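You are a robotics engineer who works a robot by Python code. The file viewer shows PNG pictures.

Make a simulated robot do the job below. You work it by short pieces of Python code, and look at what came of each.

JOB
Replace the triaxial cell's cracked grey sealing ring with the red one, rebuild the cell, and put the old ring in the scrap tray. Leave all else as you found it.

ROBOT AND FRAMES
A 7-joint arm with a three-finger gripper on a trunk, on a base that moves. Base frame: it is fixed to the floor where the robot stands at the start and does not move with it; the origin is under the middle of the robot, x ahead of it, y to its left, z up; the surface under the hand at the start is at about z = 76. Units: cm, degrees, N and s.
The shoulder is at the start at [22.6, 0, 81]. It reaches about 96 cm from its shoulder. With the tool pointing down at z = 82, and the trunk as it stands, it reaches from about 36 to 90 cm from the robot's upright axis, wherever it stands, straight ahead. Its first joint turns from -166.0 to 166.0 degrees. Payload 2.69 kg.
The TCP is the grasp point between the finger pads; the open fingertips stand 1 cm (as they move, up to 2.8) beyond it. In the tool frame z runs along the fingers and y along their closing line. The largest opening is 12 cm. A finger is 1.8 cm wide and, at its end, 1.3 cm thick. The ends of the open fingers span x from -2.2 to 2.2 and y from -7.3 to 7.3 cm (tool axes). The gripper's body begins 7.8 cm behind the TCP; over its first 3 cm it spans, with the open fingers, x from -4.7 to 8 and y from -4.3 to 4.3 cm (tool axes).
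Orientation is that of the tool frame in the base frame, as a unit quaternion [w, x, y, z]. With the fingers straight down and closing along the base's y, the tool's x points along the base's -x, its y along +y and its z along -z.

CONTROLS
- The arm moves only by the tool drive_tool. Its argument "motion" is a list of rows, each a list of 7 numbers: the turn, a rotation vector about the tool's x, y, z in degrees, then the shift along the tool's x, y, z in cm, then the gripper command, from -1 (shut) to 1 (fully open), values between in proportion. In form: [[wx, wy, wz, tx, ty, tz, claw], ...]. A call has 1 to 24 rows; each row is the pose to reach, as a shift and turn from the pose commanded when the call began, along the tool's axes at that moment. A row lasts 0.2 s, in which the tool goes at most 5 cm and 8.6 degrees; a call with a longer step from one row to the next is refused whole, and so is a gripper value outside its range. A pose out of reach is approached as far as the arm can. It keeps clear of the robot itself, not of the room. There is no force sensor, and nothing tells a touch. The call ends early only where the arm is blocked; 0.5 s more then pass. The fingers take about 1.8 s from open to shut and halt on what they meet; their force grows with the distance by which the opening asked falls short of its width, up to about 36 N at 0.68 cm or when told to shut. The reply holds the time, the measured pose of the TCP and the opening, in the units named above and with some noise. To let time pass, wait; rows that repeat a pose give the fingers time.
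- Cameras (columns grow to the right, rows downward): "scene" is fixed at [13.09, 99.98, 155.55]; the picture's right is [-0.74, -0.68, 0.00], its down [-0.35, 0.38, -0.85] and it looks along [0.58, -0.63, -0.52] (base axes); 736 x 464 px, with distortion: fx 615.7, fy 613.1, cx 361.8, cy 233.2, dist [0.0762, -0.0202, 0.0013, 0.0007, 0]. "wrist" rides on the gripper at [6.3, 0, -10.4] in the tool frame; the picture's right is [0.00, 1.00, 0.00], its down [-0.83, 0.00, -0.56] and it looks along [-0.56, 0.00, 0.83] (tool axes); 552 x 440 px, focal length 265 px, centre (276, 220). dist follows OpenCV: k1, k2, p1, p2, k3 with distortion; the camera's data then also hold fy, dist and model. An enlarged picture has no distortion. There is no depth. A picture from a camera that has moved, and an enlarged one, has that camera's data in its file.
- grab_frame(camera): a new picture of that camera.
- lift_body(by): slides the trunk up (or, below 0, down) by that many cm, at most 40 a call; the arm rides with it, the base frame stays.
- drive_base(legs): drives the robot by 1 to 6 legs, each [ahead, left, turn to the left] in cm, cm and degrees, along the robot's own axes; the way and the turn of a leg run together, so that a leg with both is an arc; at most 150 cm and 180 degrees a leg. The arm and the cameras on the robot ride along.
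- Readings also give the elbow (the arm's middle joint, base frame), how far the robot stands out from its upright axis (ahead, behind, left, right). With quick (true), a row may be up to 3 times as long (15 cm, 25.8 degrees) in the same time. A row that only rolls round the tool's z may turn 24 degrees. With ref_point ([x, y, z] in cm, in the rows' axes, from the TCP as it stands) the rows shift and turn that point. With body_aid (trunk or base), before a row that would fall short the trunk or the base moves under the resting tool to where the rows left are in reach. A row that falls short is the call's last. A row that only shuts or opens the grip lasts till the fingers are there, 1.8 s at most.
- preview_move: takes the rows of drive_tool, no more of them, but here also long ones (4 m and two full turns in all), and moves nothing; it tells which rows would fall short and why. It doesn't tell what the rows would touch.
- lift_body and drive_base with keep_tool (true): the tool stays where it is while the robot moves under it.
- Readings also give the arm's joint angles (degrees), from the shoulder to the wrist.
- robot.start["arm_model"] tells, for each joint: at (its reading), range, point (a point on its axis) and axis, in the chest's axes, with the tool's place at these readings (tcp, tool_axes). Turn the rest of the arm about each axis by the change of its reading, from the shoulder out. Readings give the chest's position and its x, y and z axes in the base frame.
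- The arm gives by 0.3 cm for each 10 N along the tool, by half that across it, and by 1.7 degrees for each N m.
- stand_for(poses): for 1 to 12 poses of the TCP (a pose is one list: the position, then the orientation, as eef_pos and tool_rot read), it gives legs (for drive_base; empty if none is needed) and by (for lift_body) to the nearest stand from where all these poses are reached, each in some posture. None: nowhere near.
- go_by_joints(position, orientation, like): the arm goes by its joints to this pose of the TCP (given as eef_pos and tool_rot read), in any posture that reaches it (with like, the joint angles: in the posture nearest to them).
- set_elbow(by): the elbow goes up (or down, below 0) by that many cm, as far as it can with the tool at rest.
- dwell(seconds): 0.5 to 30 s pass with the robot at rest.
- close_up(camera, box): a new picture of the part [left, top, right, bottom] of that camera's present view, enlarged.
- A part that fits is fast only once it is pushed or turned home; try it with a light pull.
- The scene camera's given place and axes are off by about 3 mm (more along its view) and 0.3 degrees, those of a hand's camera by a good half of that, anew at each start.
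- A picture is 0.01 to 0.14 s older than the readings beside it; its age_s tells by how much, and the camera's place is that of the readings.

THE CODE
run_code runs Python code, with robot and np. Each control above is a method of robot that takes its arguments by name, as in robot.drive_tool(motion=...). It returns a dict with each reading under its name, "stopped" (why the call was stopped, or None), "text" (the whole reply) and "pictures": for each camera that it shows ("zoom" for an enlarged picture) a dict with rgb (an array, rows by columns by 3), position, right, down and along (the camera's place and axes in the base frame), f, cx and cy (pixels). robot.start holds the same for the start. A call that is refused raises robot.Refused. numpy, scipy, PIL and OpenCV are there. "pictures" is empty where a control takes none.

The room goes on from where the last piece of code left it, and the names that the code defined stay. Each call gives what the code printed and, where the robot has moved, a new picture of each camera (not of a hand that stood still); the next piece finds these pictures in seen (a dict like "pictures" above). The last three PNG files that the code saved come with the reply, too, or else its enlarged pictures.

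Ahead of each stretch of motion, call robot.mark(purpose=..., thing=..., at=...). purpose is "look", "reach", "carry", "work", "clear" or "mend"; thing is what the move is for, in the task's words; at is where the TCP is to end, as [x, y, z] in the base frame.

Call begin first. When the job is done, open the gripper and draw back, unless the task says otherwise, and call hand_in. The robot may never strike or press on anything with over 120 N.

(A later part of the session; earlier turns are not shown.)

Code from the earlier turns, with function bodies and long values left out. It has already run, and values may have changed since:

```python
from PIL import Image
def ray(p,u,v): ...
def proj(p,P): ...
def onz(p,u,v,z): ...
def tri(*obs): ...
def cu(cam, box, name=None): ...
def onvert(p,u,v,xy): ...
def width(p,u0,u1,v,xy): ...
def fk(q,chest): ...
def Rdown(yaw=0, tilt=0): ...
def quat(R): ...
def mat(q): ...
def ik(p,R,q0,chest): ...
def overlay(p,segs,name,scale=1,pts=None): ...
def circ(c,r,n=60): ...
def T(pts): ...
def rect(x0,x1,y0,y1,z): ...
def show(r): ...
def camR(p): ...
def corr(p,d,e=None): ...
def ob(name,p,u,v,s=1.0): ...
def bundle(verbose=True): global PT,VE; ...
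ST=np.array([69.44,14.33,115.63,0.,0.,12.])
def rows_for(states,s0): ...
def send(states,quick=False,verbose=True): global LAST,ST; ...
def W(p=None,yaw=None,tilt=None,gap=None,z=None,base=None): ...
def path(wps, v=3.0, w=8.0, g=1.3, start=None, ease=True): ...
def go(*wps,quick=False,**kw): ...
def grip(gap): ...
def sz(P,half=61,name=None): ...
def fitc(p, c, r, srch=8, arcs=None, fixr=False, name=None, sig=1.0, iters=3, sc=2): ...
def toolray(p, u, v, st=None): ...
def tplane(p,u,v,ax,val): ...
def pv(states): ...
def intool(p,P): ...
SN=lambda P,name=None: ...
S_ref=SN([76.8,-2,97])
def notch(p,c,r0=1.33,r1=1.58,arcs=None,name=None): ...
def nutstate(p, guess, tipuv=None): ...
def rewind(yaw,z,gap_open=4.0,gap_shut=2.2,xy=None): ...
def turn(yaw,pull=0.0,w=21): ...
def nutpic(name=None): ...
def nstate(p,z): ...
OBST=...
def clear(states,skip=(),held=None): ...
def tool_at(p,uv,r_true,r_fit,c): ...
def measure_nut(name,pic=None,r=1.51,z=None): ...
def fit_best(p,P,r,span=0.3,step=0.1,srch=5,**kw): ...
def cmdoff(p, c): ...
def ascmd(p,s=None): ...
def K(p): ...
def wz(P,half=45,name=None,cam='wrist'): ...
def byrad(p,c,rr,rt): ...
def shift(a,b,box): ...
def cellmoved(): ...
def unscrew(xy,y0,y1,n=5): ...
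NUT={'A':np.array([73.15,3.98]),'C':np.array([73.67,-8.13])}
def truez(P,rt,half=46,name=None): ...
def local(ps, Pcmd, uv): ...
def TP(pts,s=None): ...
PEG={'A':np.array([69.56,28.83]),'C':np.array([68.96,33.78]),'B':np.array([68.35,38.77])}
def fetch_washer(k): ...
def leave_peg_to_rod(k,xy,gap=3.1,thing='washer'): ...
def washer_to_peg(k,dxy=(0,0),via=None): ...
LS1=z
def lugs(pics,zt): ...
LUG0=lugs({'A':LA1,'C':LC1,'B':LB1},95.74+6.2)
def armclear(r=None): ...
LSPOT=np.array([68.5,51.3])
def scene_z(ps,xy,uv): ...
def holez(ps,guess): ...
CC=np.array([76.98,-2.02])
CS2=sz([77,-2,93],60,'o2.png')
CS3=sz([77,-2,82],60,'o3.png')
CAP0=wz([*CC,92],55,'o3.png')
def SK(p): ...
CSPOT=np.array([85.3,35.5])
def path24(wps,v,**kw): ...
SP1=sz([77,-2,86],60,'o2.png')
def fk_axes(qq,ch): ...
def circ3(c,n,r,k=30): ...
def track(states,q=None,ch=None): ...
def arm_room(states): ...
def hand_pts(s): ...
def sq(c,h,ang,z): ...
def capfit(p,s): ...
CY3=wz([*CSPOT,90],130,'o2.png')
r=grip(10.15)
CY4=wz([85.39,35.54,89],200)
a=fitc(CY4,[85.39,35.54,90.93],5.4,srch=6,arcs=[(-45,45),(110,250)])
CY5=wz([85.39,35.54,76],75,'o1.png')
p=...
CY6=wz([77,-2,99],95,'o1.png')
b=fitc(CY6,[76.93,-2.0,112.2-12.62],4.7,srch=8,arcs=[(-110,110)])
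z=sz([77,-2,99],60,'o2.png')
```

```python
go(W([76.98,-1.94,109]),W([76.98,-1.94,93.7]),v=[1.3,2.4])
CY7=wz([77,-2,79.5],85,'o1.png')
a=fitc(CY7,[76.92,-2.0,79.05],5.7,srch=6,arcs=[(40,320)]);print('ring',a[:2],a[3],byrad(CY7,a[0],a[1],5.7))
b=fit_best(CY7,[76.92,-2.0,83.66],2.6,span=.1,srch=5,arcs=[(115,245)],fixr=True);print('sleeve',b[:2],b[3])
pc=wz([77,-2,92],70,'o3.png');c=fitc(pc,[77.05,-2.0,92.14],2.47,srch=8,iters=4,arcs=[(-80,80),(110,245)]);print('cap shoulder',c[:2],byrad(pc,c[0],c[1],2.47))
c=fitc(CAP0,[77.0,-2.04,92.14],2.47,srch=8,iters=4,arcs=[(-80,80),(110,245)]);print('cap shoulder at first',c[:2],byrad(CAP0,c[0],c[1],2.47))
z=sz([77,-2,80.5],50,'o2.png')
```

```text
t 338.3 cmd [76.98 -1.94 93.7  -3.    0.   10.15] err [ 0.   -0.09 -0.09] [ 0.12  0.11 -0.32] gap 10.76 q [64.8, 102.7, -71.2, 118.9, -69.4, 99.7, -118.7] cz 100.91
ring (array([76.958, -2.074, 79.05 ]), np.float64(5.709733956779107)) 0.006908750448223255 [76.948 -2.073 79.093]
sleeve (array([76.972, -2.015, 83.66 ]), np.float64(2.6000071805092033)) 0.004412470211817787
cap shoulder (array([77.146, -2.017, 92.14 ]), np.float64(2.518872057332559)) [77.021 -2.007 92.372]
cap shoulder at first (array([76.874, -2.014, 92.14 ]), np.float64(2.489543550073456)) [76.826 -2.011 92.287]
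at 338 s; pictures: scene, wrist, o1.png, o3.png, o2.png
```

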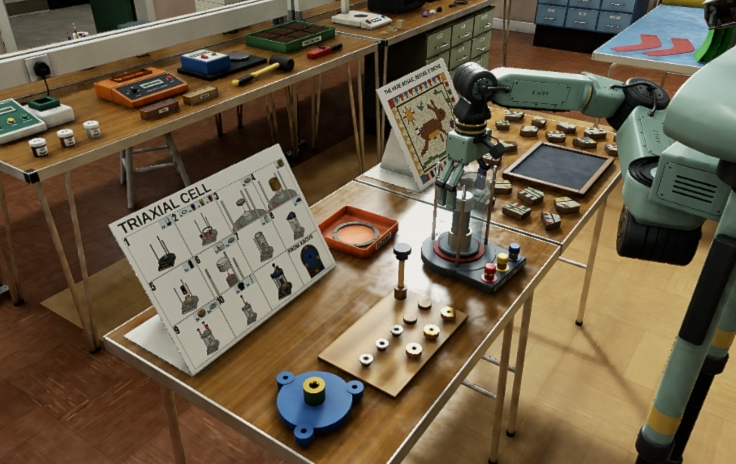

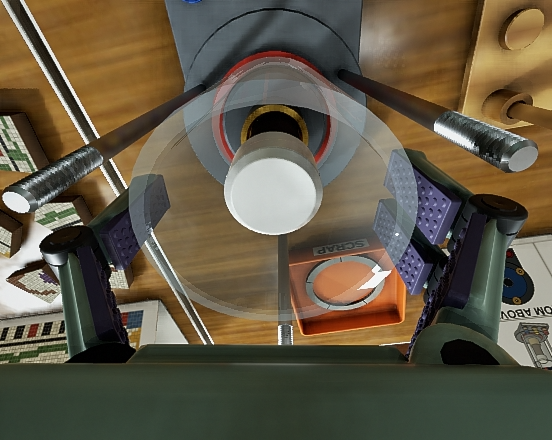

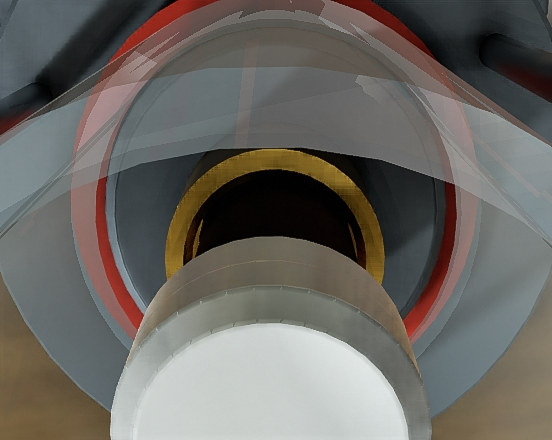

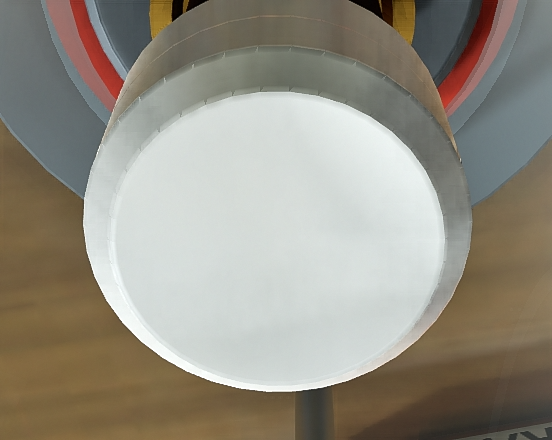

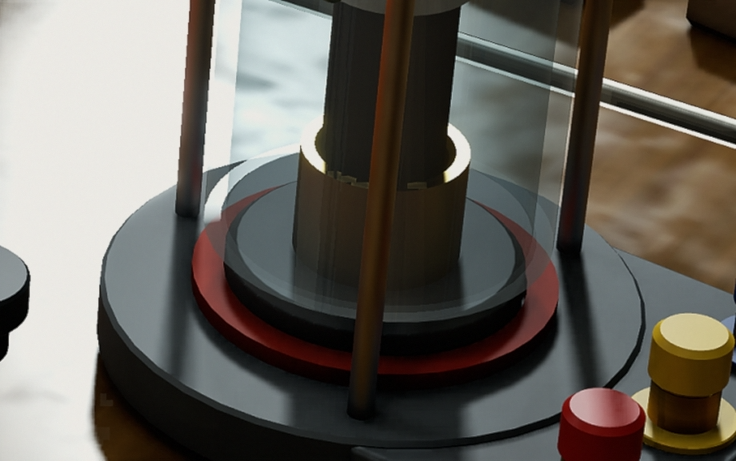

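```python
go(W([77.02,-1.96,93.2]),W([77.02,-1.96,91.72]),v=[.45,.5])
z=sz([77,-2,93],60,'o1.png');b=fitc(local(z,[73.17,3.95,98.19],(380,189)),[*CC,94.0],5.4,srch=5,arcs=[(-20,100),(140,280)]);print('rim',b[:2]);print(fitc(local(CS2,[73.17,3.95,98.19],(380,189)),[*CC,94.0],5.4,srch=5,arcs=[(-20,100),(140,280)])[:2])
z=sz([77,-2,82],60,'o2.png');Image.fromarray(CS3['rgb']).save('o3.png')
```

```text
t 339.7 cmd [77.02 -1.96 91.72 -3.    0.   10.15] err [0.05 0.   0.19] [ 0.11 -0.   -0.32] gap 10.76 q [64.9, 101.4, -73.1, 120.0, -71.4, 98.4, -118.6] cz 100.93
rim (array([76.997, -1.987, 94.   ]), np.float64(5.36603958244635))
(array([76.936, -1.928, 94.   ]), np.float64(5.406393020650751))
at 340 s; pictures: scene, wrist, o1.png, o2.png, o3.png
```

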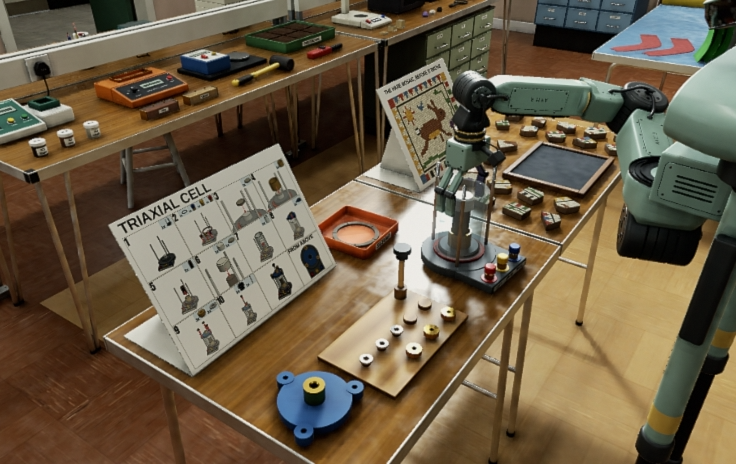

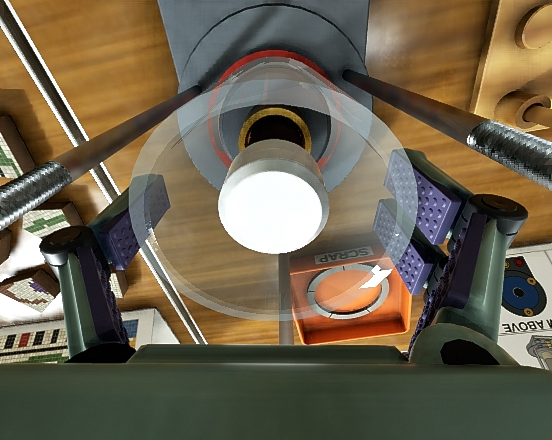

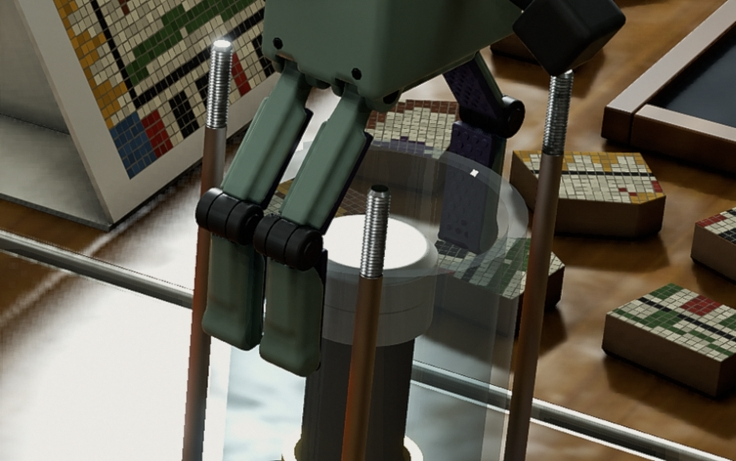

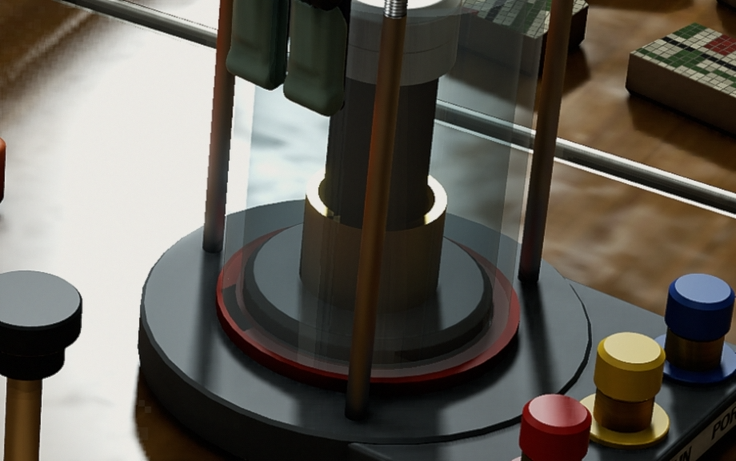

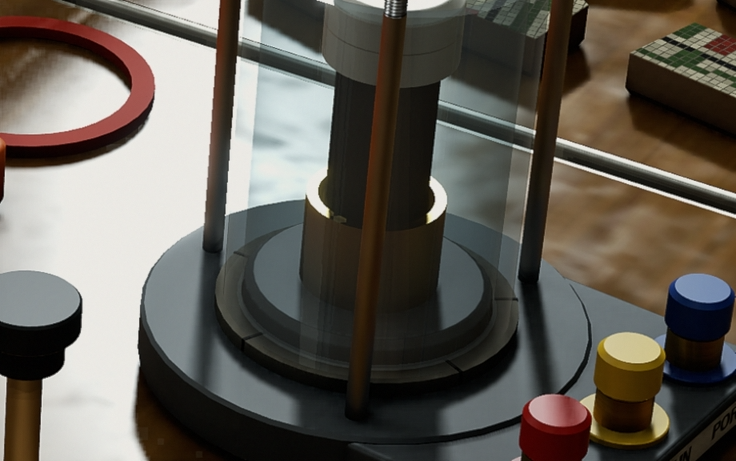

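```python
robot.mark(purpose='clear',thing='clear cylinder',at=[77.0,-1.97,101])
send([W(z=91.82),W(z=91.82,gap=12)]);OBST['cyl']=(76.93,-2.0,5.4,78,94.0);OBST.pop('spec');OBST.pop('sleeve')
robot.mark(purpose='reach',thing='lid of the cell',at=[*LSPOT,81.33])
p=path24([W(z=100.3),W([76.6,1.5,103.3],gap=11.5),W([74,18,103],gap=8,yaw=0),W([70,42,96],gap=5.3,yaw=2),W([68.6,50.7,89],gap=5,yaw=2),W([*LSPOT,85.2],gap=5,yaw=2)],[2.2,2.5,4.3,4.3,3.5,1.8]);print(len(p),clear(p[3:]),arm_room(p))
assert min(clear(p[3:]).values())>0.8
send(p)
pb=wz([*LSPOT,81.1],55,'o1.png');c,rr,uv,m=fit_best(pb,[*LSPOT,81.1],1.805,span=.2);print('bush',c,rr,m,byrad(pb,c,rr,1.805))
LT={}
for k in 'ACB':
    g=np.r_[LUG0[k][:2]-[77.0,-2.06]+LSPOT,95.74-98.8+81.34];pr=wz(g,46);c2,r2,uv,m=fit_best(pr,g,.5,span=.2,srch=6);LT[k]=c2;print(k,c2,round(r2,3),round(m,4),c2[:2]-g[:2])
print(np.mean(list(LT.values()),0),np.degrees(np.arctan2(*(LT['A']-LT['C'])[1::-1]))-90,np.degrees(np.arctan2(*(LUG0['A']-LUG0['C'])[1::-1]))-90)
```

```text
t 340.6 cmd [77.02 -1.96 91.82 -3.    0.   12.  ] err [-0.01 -0.12 -0.1 ] [ 0.11 -0.   -0.32] gap 11.99 q [65.0, 101.3, -73.2, 120.1, -71.5, 98.4, -118.6] cz 100.91
23 {'rodA': 1.66, 'rodC': 1.82, 'lid_t': 3.97, 'bush_t': 1.35, 'cyl': 3.9} ({}, array([ -21.,  109., -102.,   78.,  -69.,   83.,  -87.]))
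t 345.8 cmd [68.5 51.3 85.2  2.   0.   5. ] err [-0.05  0.08  0.1 ] [ 0.12 -0.23  0.06] gap 5.03 q [-19.8, 104.0, -95.4, 78.0, -75.4, 87.7, -85.2] cz 100.9
bush [68.41  51.284 81.1  ] 1.8162470772767678 0.0025067577002162444 [68.371 51.283 81.19 ]
A [64.617 57.243 78.28 ] 0.501 0.0001 [-0.047 -0.018]
C [65.103 45.03  78.28 ] 0.502 0.0003 [-0.071 -0.058]
B [75.416 51.556 78.28 ] 0.498 0.0001 [-0.066 -0.06 ]
[68.379 51.276 78.28 ] 2.280345084580773 2.4020372658273885
at 346 s; pictures: scene, wrist, o1.png
```

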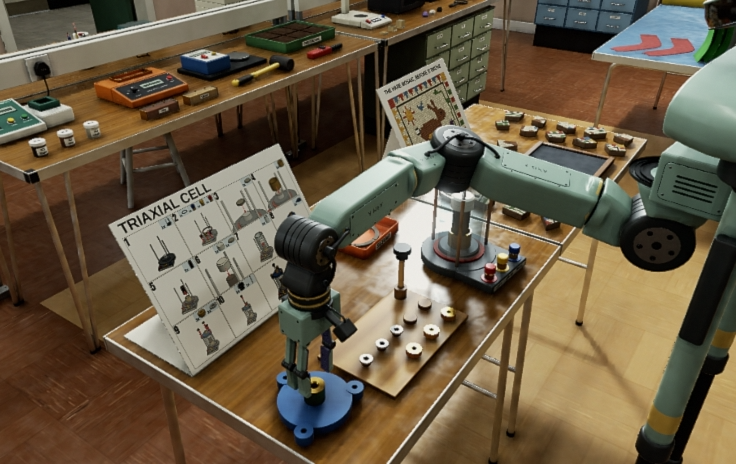

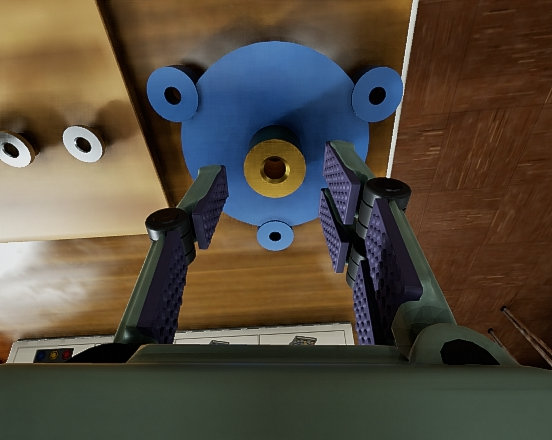

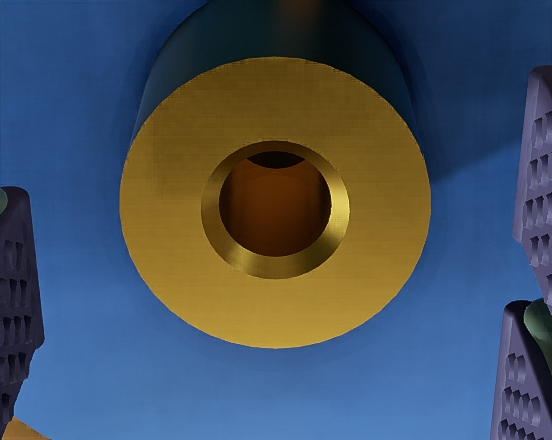

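```python
go(W([68.41,51.28,81.38],gap=4.6),v=1.4);r=grip(2.7);assert 3.35<r['finger_gap']<3.65
OBST.pop('lid_t');OBST.pop('bush_t')
robot.mark(purpose='carry',thing='lid of the cell',at=[77.0,-2.06,98.8])
p=path24([W(z=83),W([68.6,50.5,88]),W([69.5,43,96]),W([73,24,105.3]),W([76,6,106.8]),W([76.95,-1.5,106.3]),W([77.0,-2.05,105.0])],[1,2.5,4,4.3,4.3,3,1]);print(len(p),clear(p,held=(8.5,.2,5.4)),arm_room(p))
assert min(clear(p,held=(8.5,.2,5.4)).values())>1
send(p)
LA2=wz([*NUT['A'],101],60,'o2.png');LC2=wz([*NUT['C'],101],60,'o3.png');LB2=wz([*NUT['B'],101.9],46)
L2=lugs({'A':LA2,'C':LC2,'B':LB2},101.94);print({k:(L2[k]-LUG0[k]).round(3) for k in L2})
z=sz([77,-2,97],70,'o1.png');LS3=z
print('scene lugs',[shift(LS1,z,b) for b in [(195,55,275,125),(330,175,420,255),(495,75,580,150)]],'rod',shift(LS1,z,(345,270,390,350)))
```

```text
t 347.2 cmd [68.41 51.28 81.38  2.    0.    4.6 ] err [-0.13  0.01  0.14] [ 0.   -0.23  0.06] gap 4.59 q [-19.7, 101.3, -97.5, 79.3, -77.7, 84.8, -84.4] cz 100.9
t 348.4 cmd [68.41 51.28 81.38  2.    0.    2.7 ] err [-0.13  0.03  0.12] [ 0.12 -0.23  0.06] gap 3.49 q [-19.7, 101.3, -97.5, 79.3, -77.7, 84.8, -84.3] cz 100.9
22 {'rodA': 1.69, 'rodB': 1.99, 'rodC': 1.78} ({}, array([  59.,  105.,  -58.,  108.,  -63.,  114., -123.]))
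t 353.2 cmd [ 77.    -2.05 105.     2.     0.     2.7 ] err [ 0.11 -0.09 -0.16] [0.   0.   0.06] gap 3.49 q [63.4, 111.8, -61.9, 107.8, -59.3, 107.6, -127.2] cz 100.95
A [ 73.184   3.9   101.94 ] 0.499 0.0001 [300.041 240.855]
C [ 73.695  -8.261 101.94 ] 0.5 0.0001 [230.207 240.399]
B [ 83.955  -1.738 101.94 ] 0.497 0.0002 [267.48  220.095]
{'A': array([ 0.021, -0.001,  0.   ]), 'C': array([0.021, 0.01 , 0.   ]), 'B': array([-0.028,  0.006,  0.   ])}
scene lugs [(array([-0.61,  0.78], dtype=float32), 0.999), (array([-0.28,  0.26], dtype=float32), 0.991), (array([-0.72, -0.21], dtype=float32), 0.998)] rod (array([ 0.11, -1.17], dtype=float32), 0.993)
at 353 s; pictures: scene, wrist, o2.png, o3.png, o1.png
```

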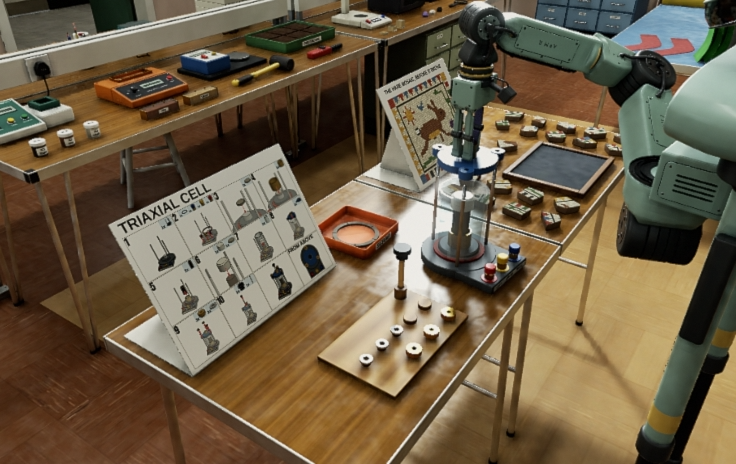

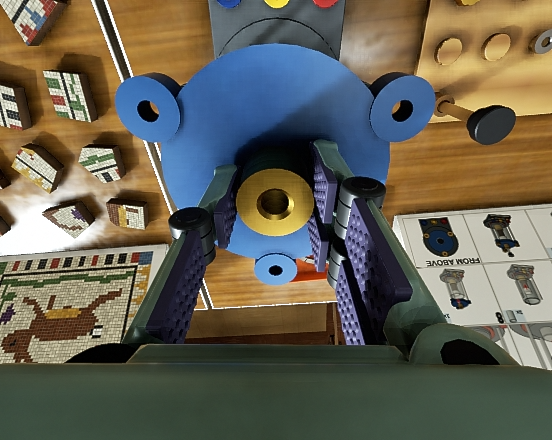

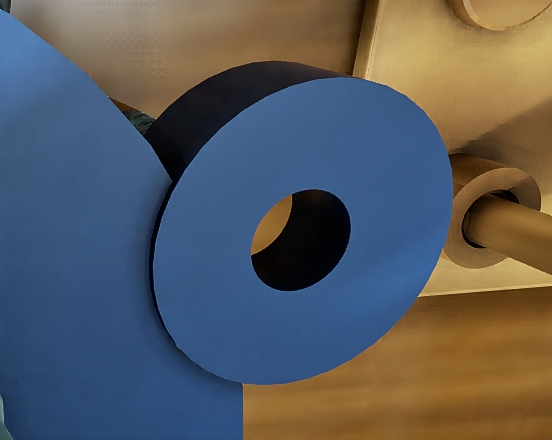

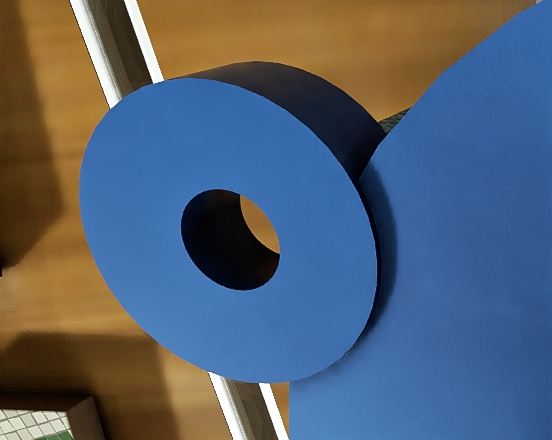

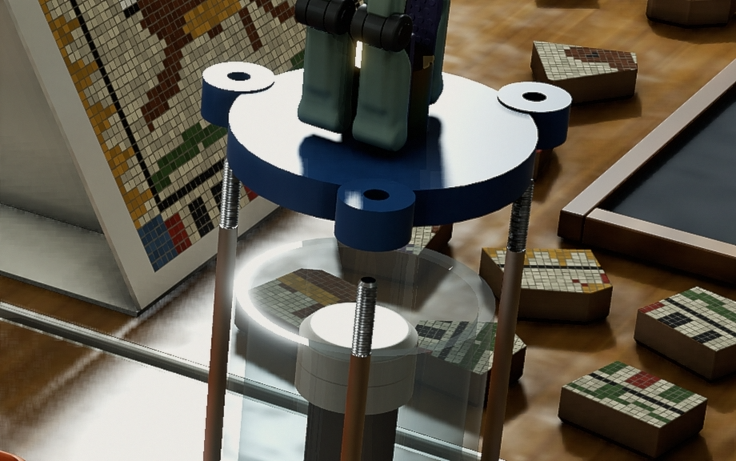

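```python
r=go(W(z=103.3),W(z=102.2),v=[1,.5]);e=r['eef_pos'][2]-ST[2];assert e<0.3
r=go(W(z=99.9),W(z=98.9),v=[.9,.45]);e=r['eef_pos'][2]-ST[2];assert e<0.3
r=send([W(z=98.75),W(z=98.65)])
z=SN([76.8,-2,97],'o1.png');print('lid vs start',[shift(S_ref,z,b) for b in [(150,215,215,275),(540,255,590,300),(300,375,400,420)]])
Image.fromarray(S_ref['rgb']).save('o2.png')
```

```text
t 354.8 cmd [ 77.    -2.05 102.2    2.     0.     2.7 ] err [ 0.07  0.04 -0.02] [-0.    0.11  0.06] gap 3.49 q [63.9, 109.5, -63.9, 111.1, -61.5, 105.6, -126.4] cz 100.94
t 356.4 cmd [77.   -2.05 98.9   2.    0.    2.7 ] err [ 0.13 -0.06  0.01] [-0.12  0.23 -0.05] gap 3.49 q [64.6, 107.8, -66.8, 114.1, -63.7, 102.6, -125.9] cz 100.8
t 357.0 cmd [77.   -2.05 98.65  2.    0.    2.7 ] err [-0.02 -0.06  0.2 ] [ 0.12 -0.11 -0.05] gap 3.49 q [64.7, 107.6, -66.8, 114.3, -63.8, 102.5, -125.8] cz 100.81
lid vs start [(array([-7.97,  4.74], dtype=float32), 0.536), (array([-1.17, -0.61], dtype=float32), 0.99), (array([-0.92, -1.66], dtype=float32), 0.998)]
at 357 s; pictures: scene, wrist, o1.png, o2.png
```

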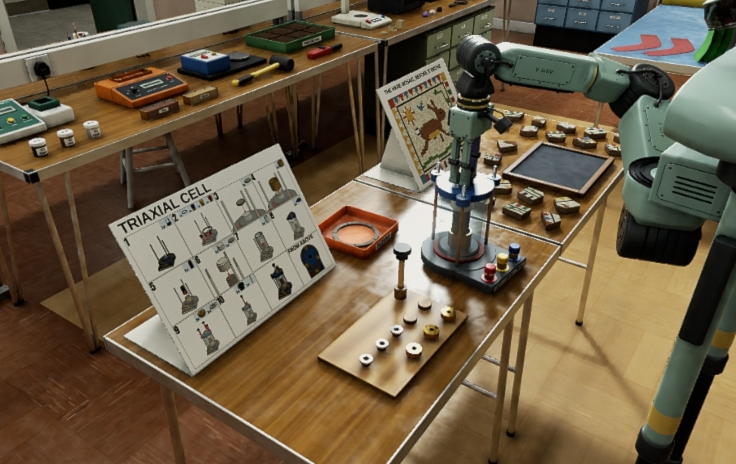

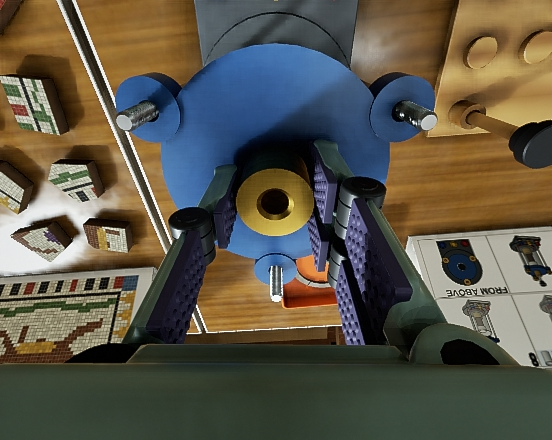

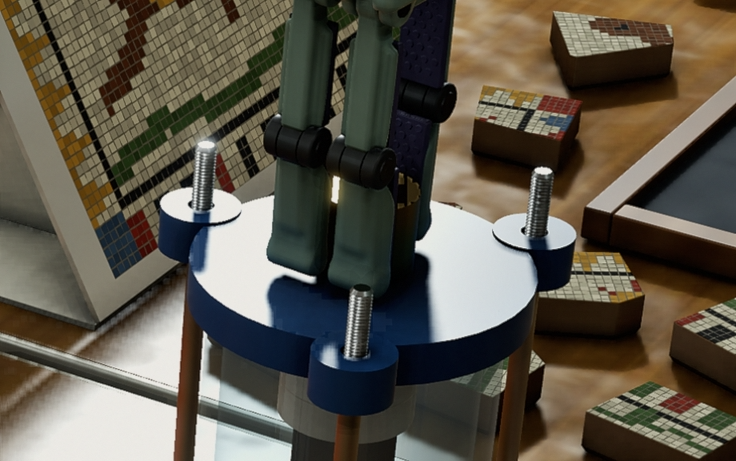

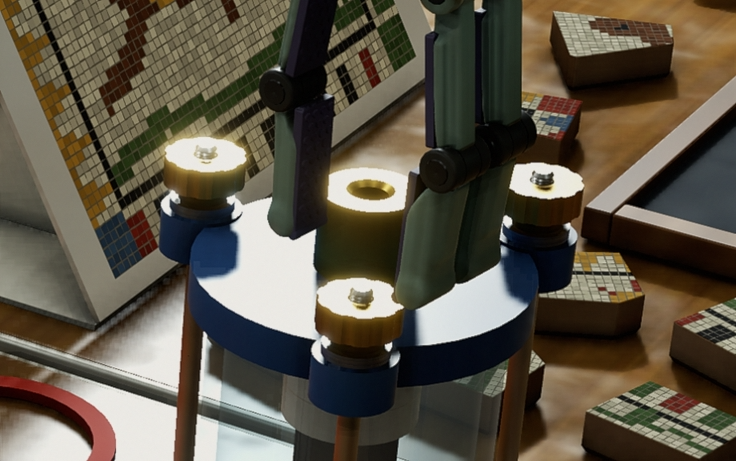

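```python
robot.mark(purpose='clear',thing='lid of the cell',at=[77.0,-2.05,103])
send([W(z=98.8),W(z=98.8,gap=4.7)])
OBST.pop('cyl');OBST.update({'lid':(76.93,-2.0,6.3,78,95.6),'bush':(76.93,-2.0,1.85,78,98.6),'lugA':(73.15,3.98,1.55,93,95.8),'lugB':(83.95,-1.67,1.55,93,95.8),'lugC':(73.67,-8.15,1.55,93,95.8)})
def measure_washer(k,name='o1.png'):
    pw=wz([*PEG[k],78.3],46,name);c,r,uv,m=fit_best(pw,[*PEG[k],78.3],1.2,span=.3,srch=7);cb=byrad(pw,c,r,1.2);print('washer',c,round(r,3),round(m,4),cb);return cb,m
robot.mark(purpose='reach',thing='first washer',at=[*PEG['A'],80.8])
p=path24([W(z=102),W([76,2,104],yaw=-10,gap=4.2),W([72,17,100],yaw=-50,gap=3.5),W([69.7,28,89],yaw=-80,gap=3.4),W([*PEG['A'],82.6],yaw=-83,gap=3.4)],[1.6,2.5,4.3,4.3,2.5]);print(len(p),clear(p[2:]),arm_room(p))
assert min(clear(p[2:]).values())>0.35
send(p)
cb,m=measure_washer('A')
```

```text
t 357.7 cmd [77.   -2.05 98.8   2.    0.    4.7 ] err [-0.01 -0.06  0.05] [ 0.12 -0.11 -0.05] gap 4.64 q [64.7, 107.6, -66.8, 114.3, -63.9, 102.5, -125.8] cz 100.81
20 {'piston': 3.49, 'rodA': 2.11, 'rodC': 3.23, 'nutC_b': 2.45, 'nutB_b': 2.16, 'lid': 3.32, 'bush': 0.56, 'lugA': 3.36, 'lugC': 3.66} ({}, array([  16.,  120., -100.,  118.,  -67.,   68.,   -2.]))
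t 362.2 cmd [ 69.56  28.83  82.6  -83.     0.     3.4 ] err [-0.04  0.03  0.06] [-0.01  0.16  0.22] gap 3.4 q [17.4, 102.6, -89.5, 117.4, -78.4, 84.7, 2.3] cz 100.98
washer [69.478 28.96  78.3  ] 1.2 0.0023 [69.478 28.96  78.299]
at 362 s; pictures: scene, wrist, o1.png
```

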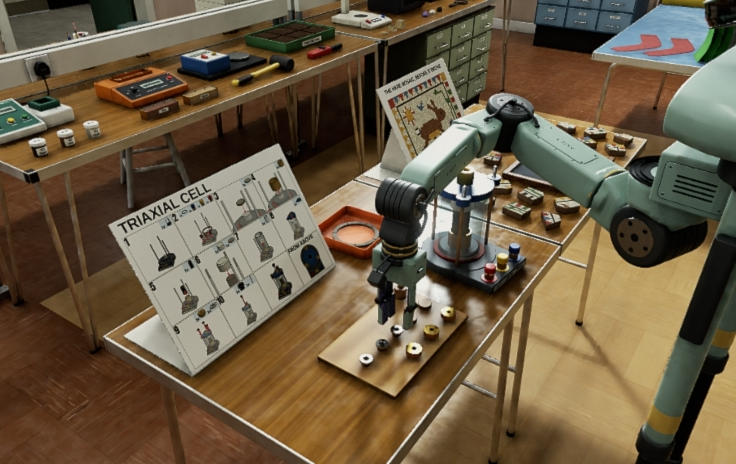

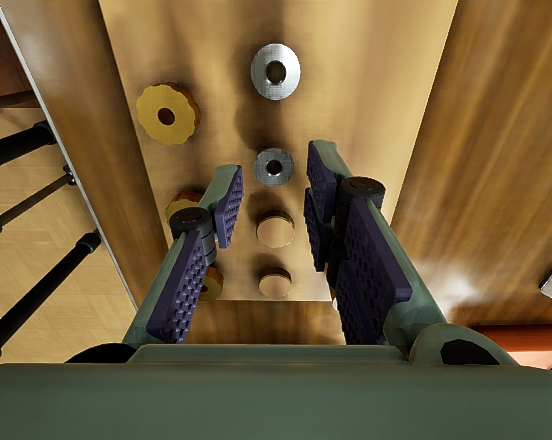

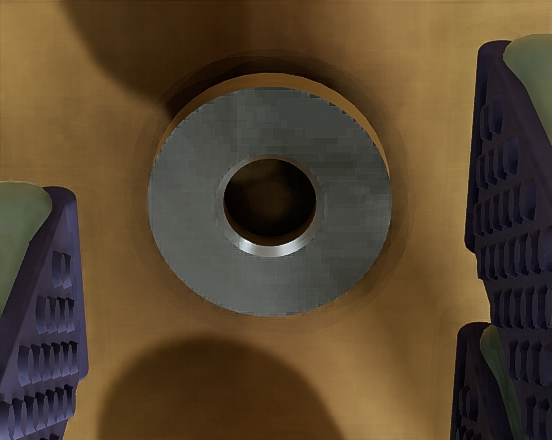

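```python
RODC={'A':np.array([73.16,3.95]),'C':np.array([73.72,-8.14]),'B':np.array([83.95,-1.65])}
def washer_up(k,cb):
    go(W([cb[0],cb[1],cb[2]+2.46],gap=3.05),v=.9);r=grip(1.9);assert 2.15<r['finger_gap']<2.45
    xy=RODC[k];a=ST[:2].copy()
    robot.mark(purpose='carry',thing='washer',at=[*xy,98.62])
    p=path24([W(z=82),W(z=85),W([*(a+0.3*(xy-a)),99]),W([*(a+0.62*(xy-a)),104]),W([*(a+0.94*(xy-a)),103.4]),W([*xy,102.2]),W([*xy,101.45])],[1,2.5,4.4,4.4,3.5,1.3,.7])
    cl=clear(p[2:],held=(1.2,2.4,2.9),skip=['rod'+k]);print(len(p),cl,arm_room(p));assert min(cl.values())>1
    send(p)
    pw=wz([*xy,98.7],46,'o1.png');c,r,uv,m=fit_best(pw,[*xy,ST[2]-2.46],1.2,span=.1,srch=7);cw=byrad(pw,c,r,1.2);print('washer in hand',c,round(r,3),round(m,4),cw)
    ct,rt,uv,m=fit_best(pw,[*xy,98.19],.3,span=.15,step=.05,srch=4,arcs=[(170,370)],fixr=True);print('tip',ct,rt,m)
    overlay(pw,[circ(c,r),(circ(ct,rt),(255,0,0))],'o1.png',2);z=sz([*xy,98.5],30,'o2.png')
    return c,ct
cw,ct=washer_up('A',cb)
```

```text
t 363.5 cmd [ 69.48  28.96  80.76 -83.     0.     3.05] err [-0.2  -0.03  0.02] [-0.09  0.08  0.22] gap 3.14 q [16.9, 101.4, -91.7, 117.8, -80.6, 83.3, 3.0] cz 100.98
t 364.0 cmd [ 69.48  28.96  80.76 -83.     0.     1.9 ] err [-0.2  -0.04  0.  ] [0.08 0.09 0.22] gap 2.3 q [17.0, 101.4, -91.7, 117.9, -80.6, 83.3, 2.9] cz 100.98
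16 {'nutC_b': 3.67, 'nutB_b': 3.35, 'lid': 2.95, 'bush': 2.37, 'lugA': 2.75} ({'rodA': 4.3, 'rodC': 3.2, 'bush': 4.1}, array([ 55., 103., -58., 118., -62., 110., -25.]))
t 367.8 cmd [ 73.16   3.95 101.45 -83.     0.     1.9 ] err [-0.01  0.05  0.09] [0.08 0.09 0.22] gap 2.3 q [58.5, 109.1, -61.1, 117.7, -58.6, 104.6, -28.9] cz 100.76
washer in hand [73.166  3.931 98.99 ] 1.206 0.0024 [73.162  3.965 99.059]
tip [73.165  4.013 98.19 ] 0.29999283646016034 0.0024301268923770936
at 368 s; pictures: scene, wrist, o1.png, o2.png
```

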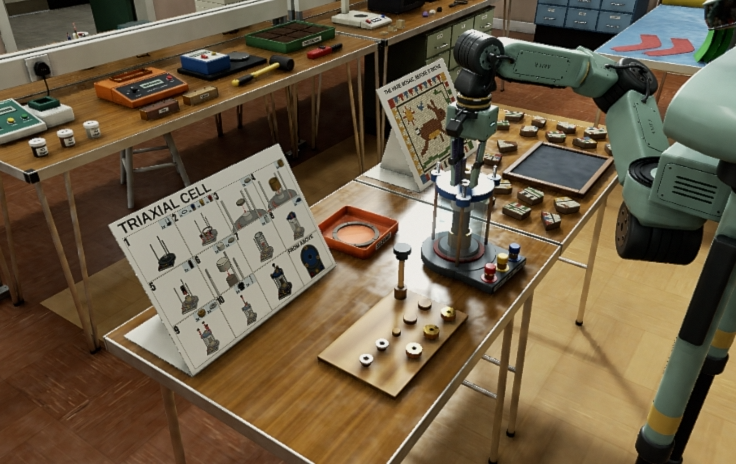

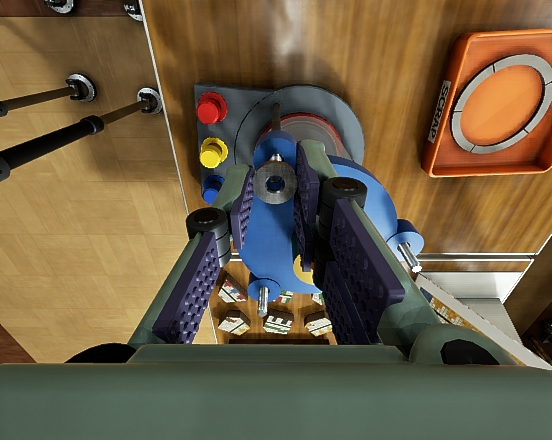

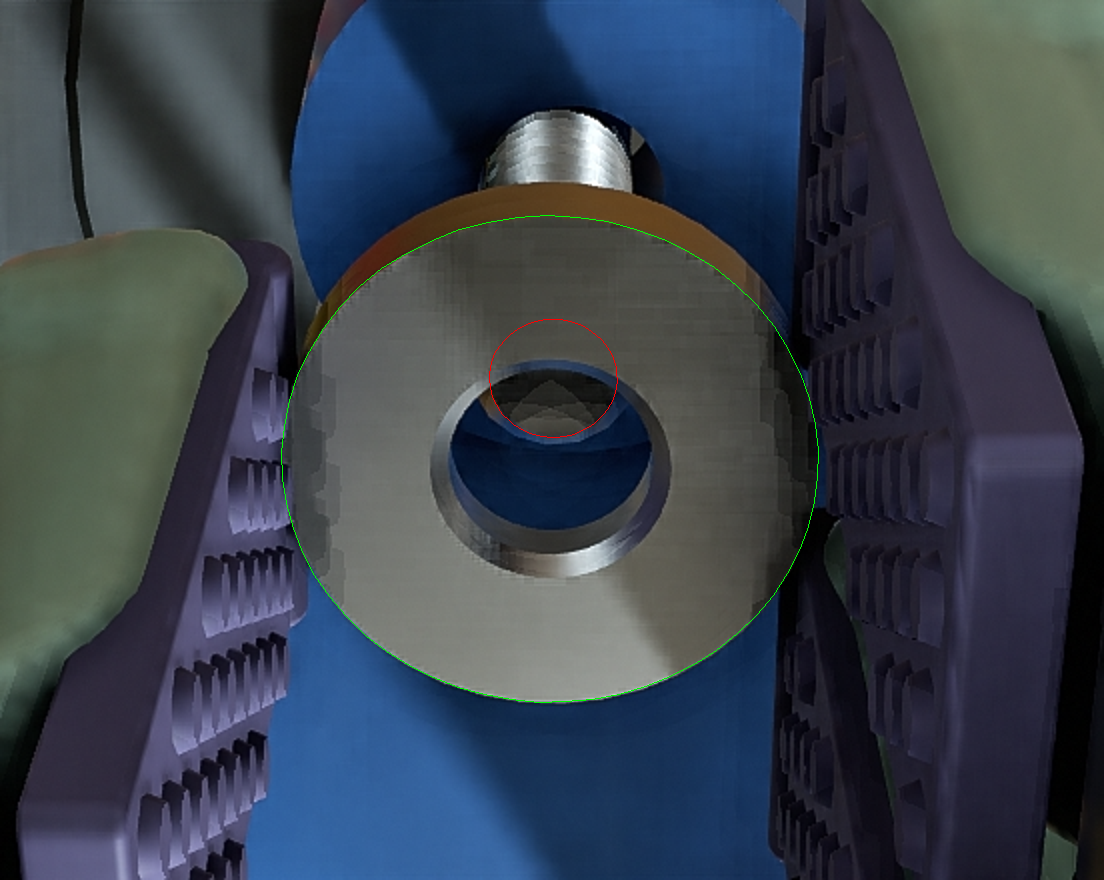

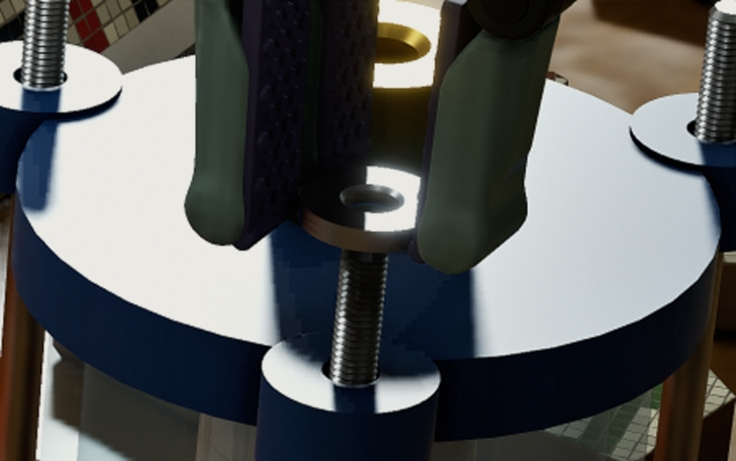

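```python
def washer_down(k,cw,ct,f=0.8):
    xy=ST[:2]+f*(ct[:2]-cw[:2])
    r=go(W([*xy,101.0]),W([*xy,100.2]),W([*xy,98.6]),v=[.4,.45,.7]);e=r['eef_pos'][2]-ST[2];assert e<0.35
    pw=wz([*xy,96.2],46,'o3.png');c,r_,uv,m=fitc(pw,[*xy,ST[2]-2.46],1.2,srch=9,arcs=[(-50,230)]);print('washer',c,round(r_,3),byrad(pw,c,r_,1.2))
    assert abs(byrad(pw,c,r_,1.2)[2]-96.15)<.2
    robot.mark(purpose='clear',thing='washer',at=[*xy,103]);grip(3.1);RODC[k]=xy;OBST['lug'+k]=(*xy,1.55,93,96.2)
def to_board(xy,z,gap,yaw=-83,w=8.0,quick=False,thing='washer',zg=80.8):
    a=ST[:2].copy();y0=ST[3];Y=lambda f:y0+(yaw-y0)*f
    robot.mark(purpose='reach',thing=thing,at=[*xy,zg])
    p=path24([W(z=102),W([*(a+0.12*(xy-a)),103.7],yaw=Y(.1)),W([*(a+0.42*(xy-a)),103.5],yaw=Y(.4),gap=gap),W([*(a+0.75*(xy-a)),96.5],yaw=Y(.75),gap=gap),W([*xy,86],yaw=yaw,gap=gap),W([*xy,z],yaw=yaw,gap=gap)],[1.5,3,4.4,4.4,4.4,2.2],w=w)
    cl=clear(p[4:]);print(len(p),cl,arm_room(p));assert min(cl.values())>0.8
    send(p,quick=quick)
washer_down('A',cw,ct)
to_board(PEG['C'],82.6,3.4);cb,m=measure_washer('C');z=sz([73.1,4,96.8],30,'o2.png')
```

```text
t 369.6 cmd [ 73.16   4.02  98.6  -83.     0.     1.9 ] err [-0.07 -0.09  0.08] [0.08 0.09 0.22] gap 2.3 q [58.8, 107.1, -63.8, 120.8, -61.3, 102.3, -28.1] cz 100.77
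washer [73.164  3.997 96.14 ] 1.207 [73.16   4.035 96.218]
t 370.4 cmd [ 73.16   4.02  98.6  -83.     0.     3.1 ] err [-0.07 -0.09  0.07] [0.08 0.09 0.13] gap 3.09 q [58.8, 107.1, -63.7, 120.8, -61.3, 102.3, -28.0] cz 100.76
15 {'nutB_b': 1.76} ({}, array([  9., 112., -97., 111., -72.,  76.,   2.]))
t 373.8 cmd [ 68.96  33.78  82.6  -83.     0.     3.4 ] err [-0.05  0.06  0.16] [0.16 0.01 0.06] gap 3.41 q [9.2, 104.3, -91.7, 111.5, -77.3, 83.1, 4.2] cz 100.95
washer [68.92  33.828 78.3  ] 1.196 0.0024 [68.922 33.809 78.256]
at 374 s; pictures: scene, wrist, o3.png, o1.png, o2.png
```

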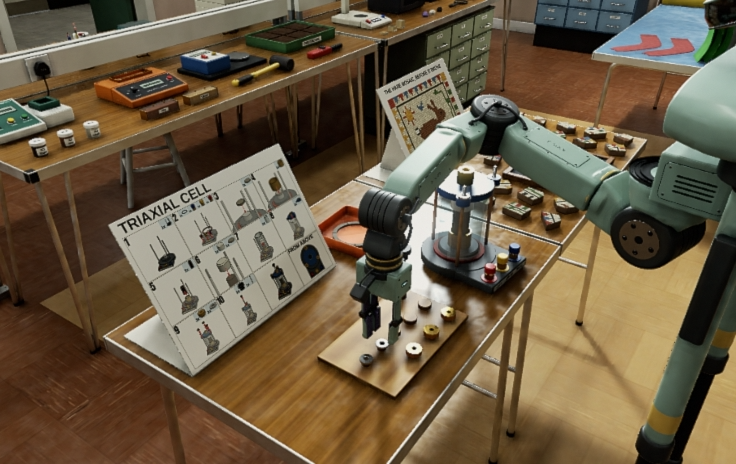

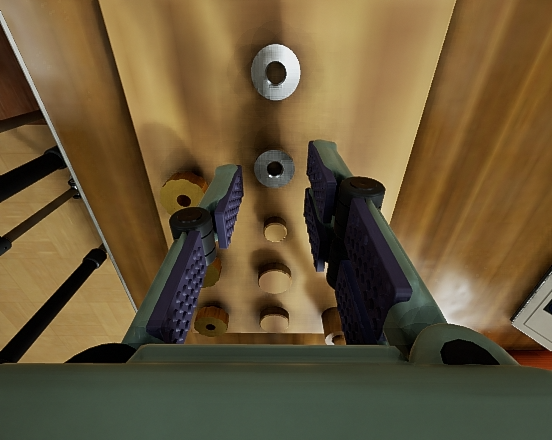

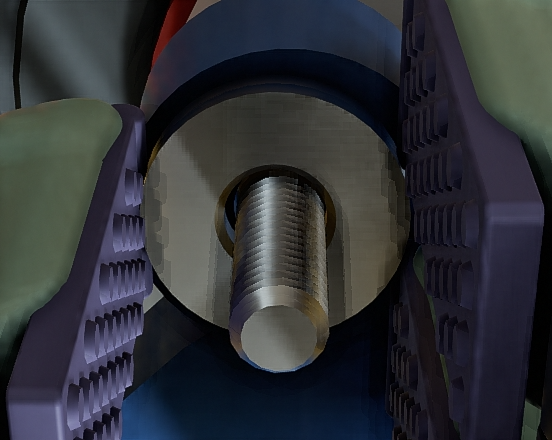

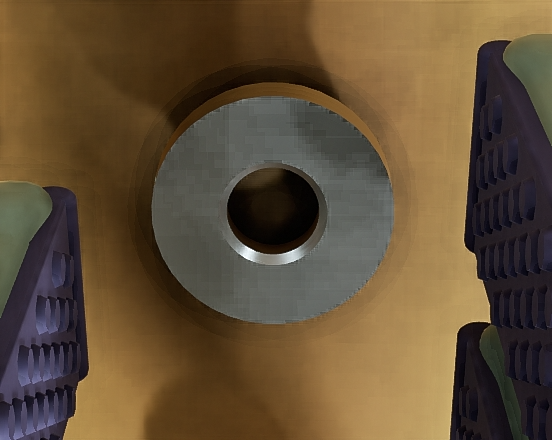

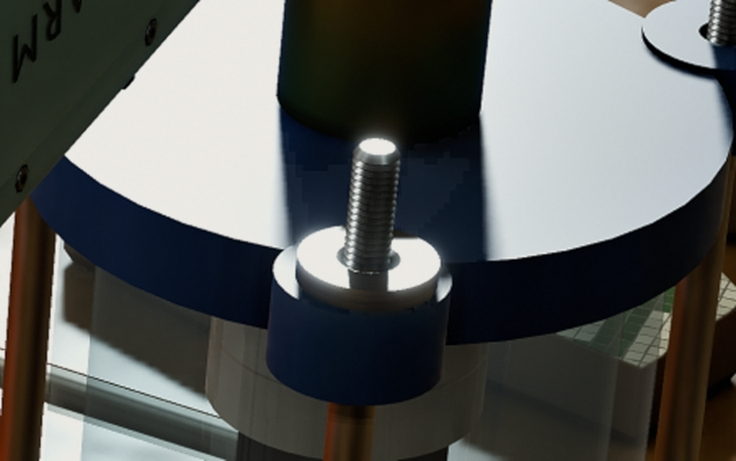

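```python
cb[2]=78.28
cw,ct=washer_up('C',cb)
```

```text
t 375.1 cmd [ 68.92  33.81  80.74 -83.     0.     3.05] err [-0.05  0.04  0.21] [0.16 0.01 0.22] gap 3.08 q [9.0, 103.0, -93.7, 111.9, -79.3, 81.6, 4.6] cz 100.95
t 376.1 cmd [ 68.92  33.81  80.74 -83.     0.     1.9 ] err [-0.04  0.04  0.19] [0.16 0.01 0.22] gap 2.28 q [8.9, 103.0, -93.7, 111.9, -79.3, 81.6, 4.6] cz 100.95
20 {'rodA': 2.76, 'nutB_b': 3.22, 'lid': 2.95, 'bush': 2.0, 'lugC': 2.75} ({'bush': 3.9}, array([ 71., 100., -57., 116., -65., 114., -44.]))
t 380.4 cmd [ 73.72  -8.14 101.45 -83.     0.     1.9 ] err [-0.03 -0.05 -0.03] [0.   0.   0.06] gap 2.28 q [75.9, 108.1, -61.9, 115.9, -60.4, 105.3, -48.4] cz 100.96
washer in hand [73.707 -8.11  98.99 ] 1.203 0.0022 [73.705 -8.093 99.025]
tip [73.629 -8.152 98.19 ] 0.3000040661077601 0.0022050894513179764
at 380 s; pictures: scene, wrist, o1.png, o2.png
```

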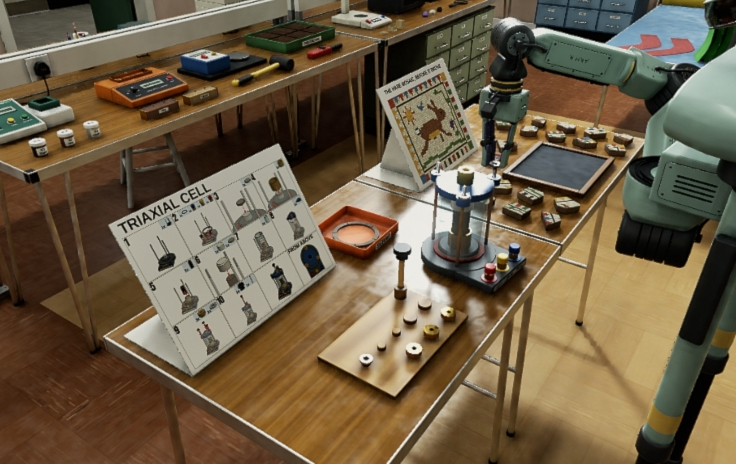

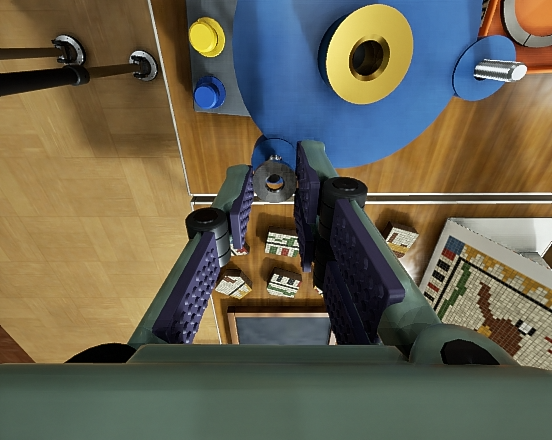

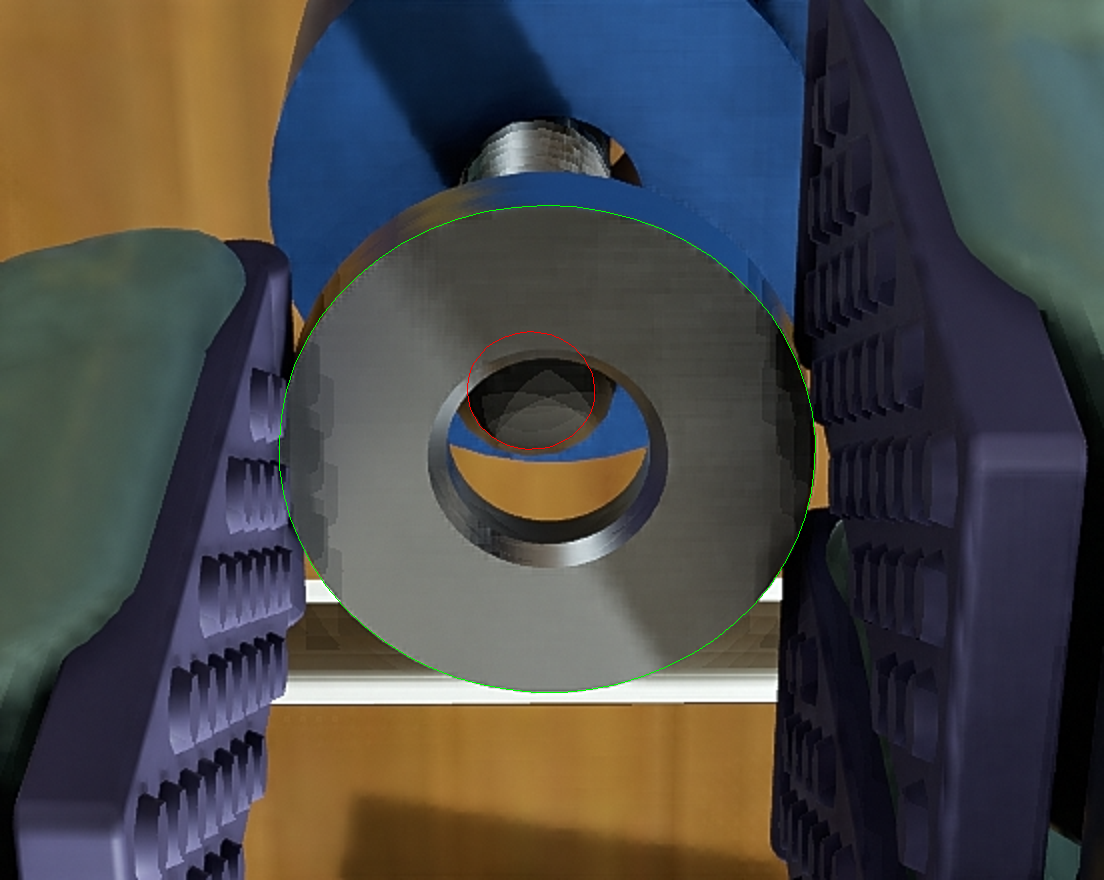

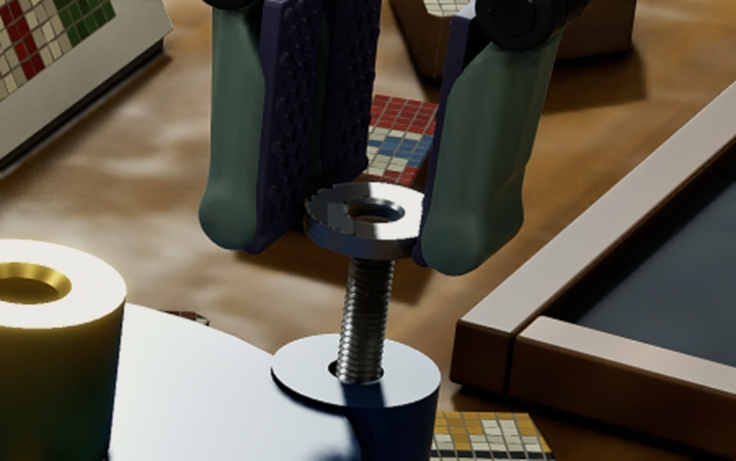

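```python
washer_down('C',cw,ct)
to_board(PEG['B'],82.6,3.4);cb,m=measure_washer('B',None);assert m<.005 and abs(cb[2]-78.3)<.2
cb[2]=(cb[2]+78.3)/2
cw,ct=washer_up('B',cb)
```

```text
t 382.1 cmd [ 73.66  -8.17  98.6  -83.     0.     1.9 ] err [0.   0.02 0.08] [ 0.09 -0.08  0.06] gap 2.28 q [76.4, 105.9, -64.3, 118.9, -62.9, 103.3, -47.7] cz 100.97
washer [73.645 -8.143 96.14 ] 1.204 [73.643 -8.121 96.185]
t 382.9 cmd [ 73.66  -8.17  98.6  -83.     0.     3.1 ] err [0.   0.02 0.07] [ 0.09 -0.08  0.06] gap 3.11 q [76.4, 105.9, -64.3, 118.9, -62.9, 103.3, -47.7] cz 100.97
20 {'rodA': 2.64, 'rodC': 3.19, 'bush': 2.14} ({}, array([  -1.,  115., -102.,  104.,  -68.,   73.,    2.]))
t 387.3 cmd [ 68.35  38.77  82.6  -83.     0.     3.4 ] err [0.04 0.07 0.1 ] [-0.09  0.08  0.06] gap 3.44 q [0.8, 102.2, -91.8, 104.1, -78.5, 85.3, 5.5] cz 100.95
washer [68.375 38.705 78.3  ] 1.203 0.0024 [68.373 38.718 78.331]
t 388.3 cmd [ 68.37  38.72  80.78 -83.     0.     3.05] err [ 0.11 -0.02  0.06] [-0.09  0.08  0.06] gap 3.05 q [0.8, 101.0, -93.5, 104.4, -80.1, 84.0, 5.7] cz 100.95
t 389.4 cmd [ 68.37  38.72  80.78 -83.     0.     1.9 ] err [ 0.11 -0.01  0.06] [-0.09  0.08  0.06] gap 2.32 q [0.8, 101.0, -93.5, 104.4, -80.1, 84.0, 5.7] cz 100.95
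20 {'lid': 2.95, 'bush': 2.82, 'lugB': 2.75} ({'rodA': 2.8, 'bush': 3.5, 'lugA': 4.8}, array([ 53., 103., -65.,  98., -72., 112., -45.]))
t 393.7 cmd [ 83.95  -1.65 101.45 -83.     0.     1.9 ] err [-0.08  0.    0.04] [-0.01  0.16  0.06] gap 2.32 q [54.8, 107.8, -68.9, 98.7, -68.2, 107.2, -46.6] cz 101.09
washer in hand [83.939 -1.605 98.99 ] 1.197 0.0023 [83.941 -1.62  98.959]
tip [83.922 -1.705 98.19 ] 0.29999871267317896 0.006181185906132647
at 394 s; pictures: scene, wrist, o3.png, o1.png, o2.png
```

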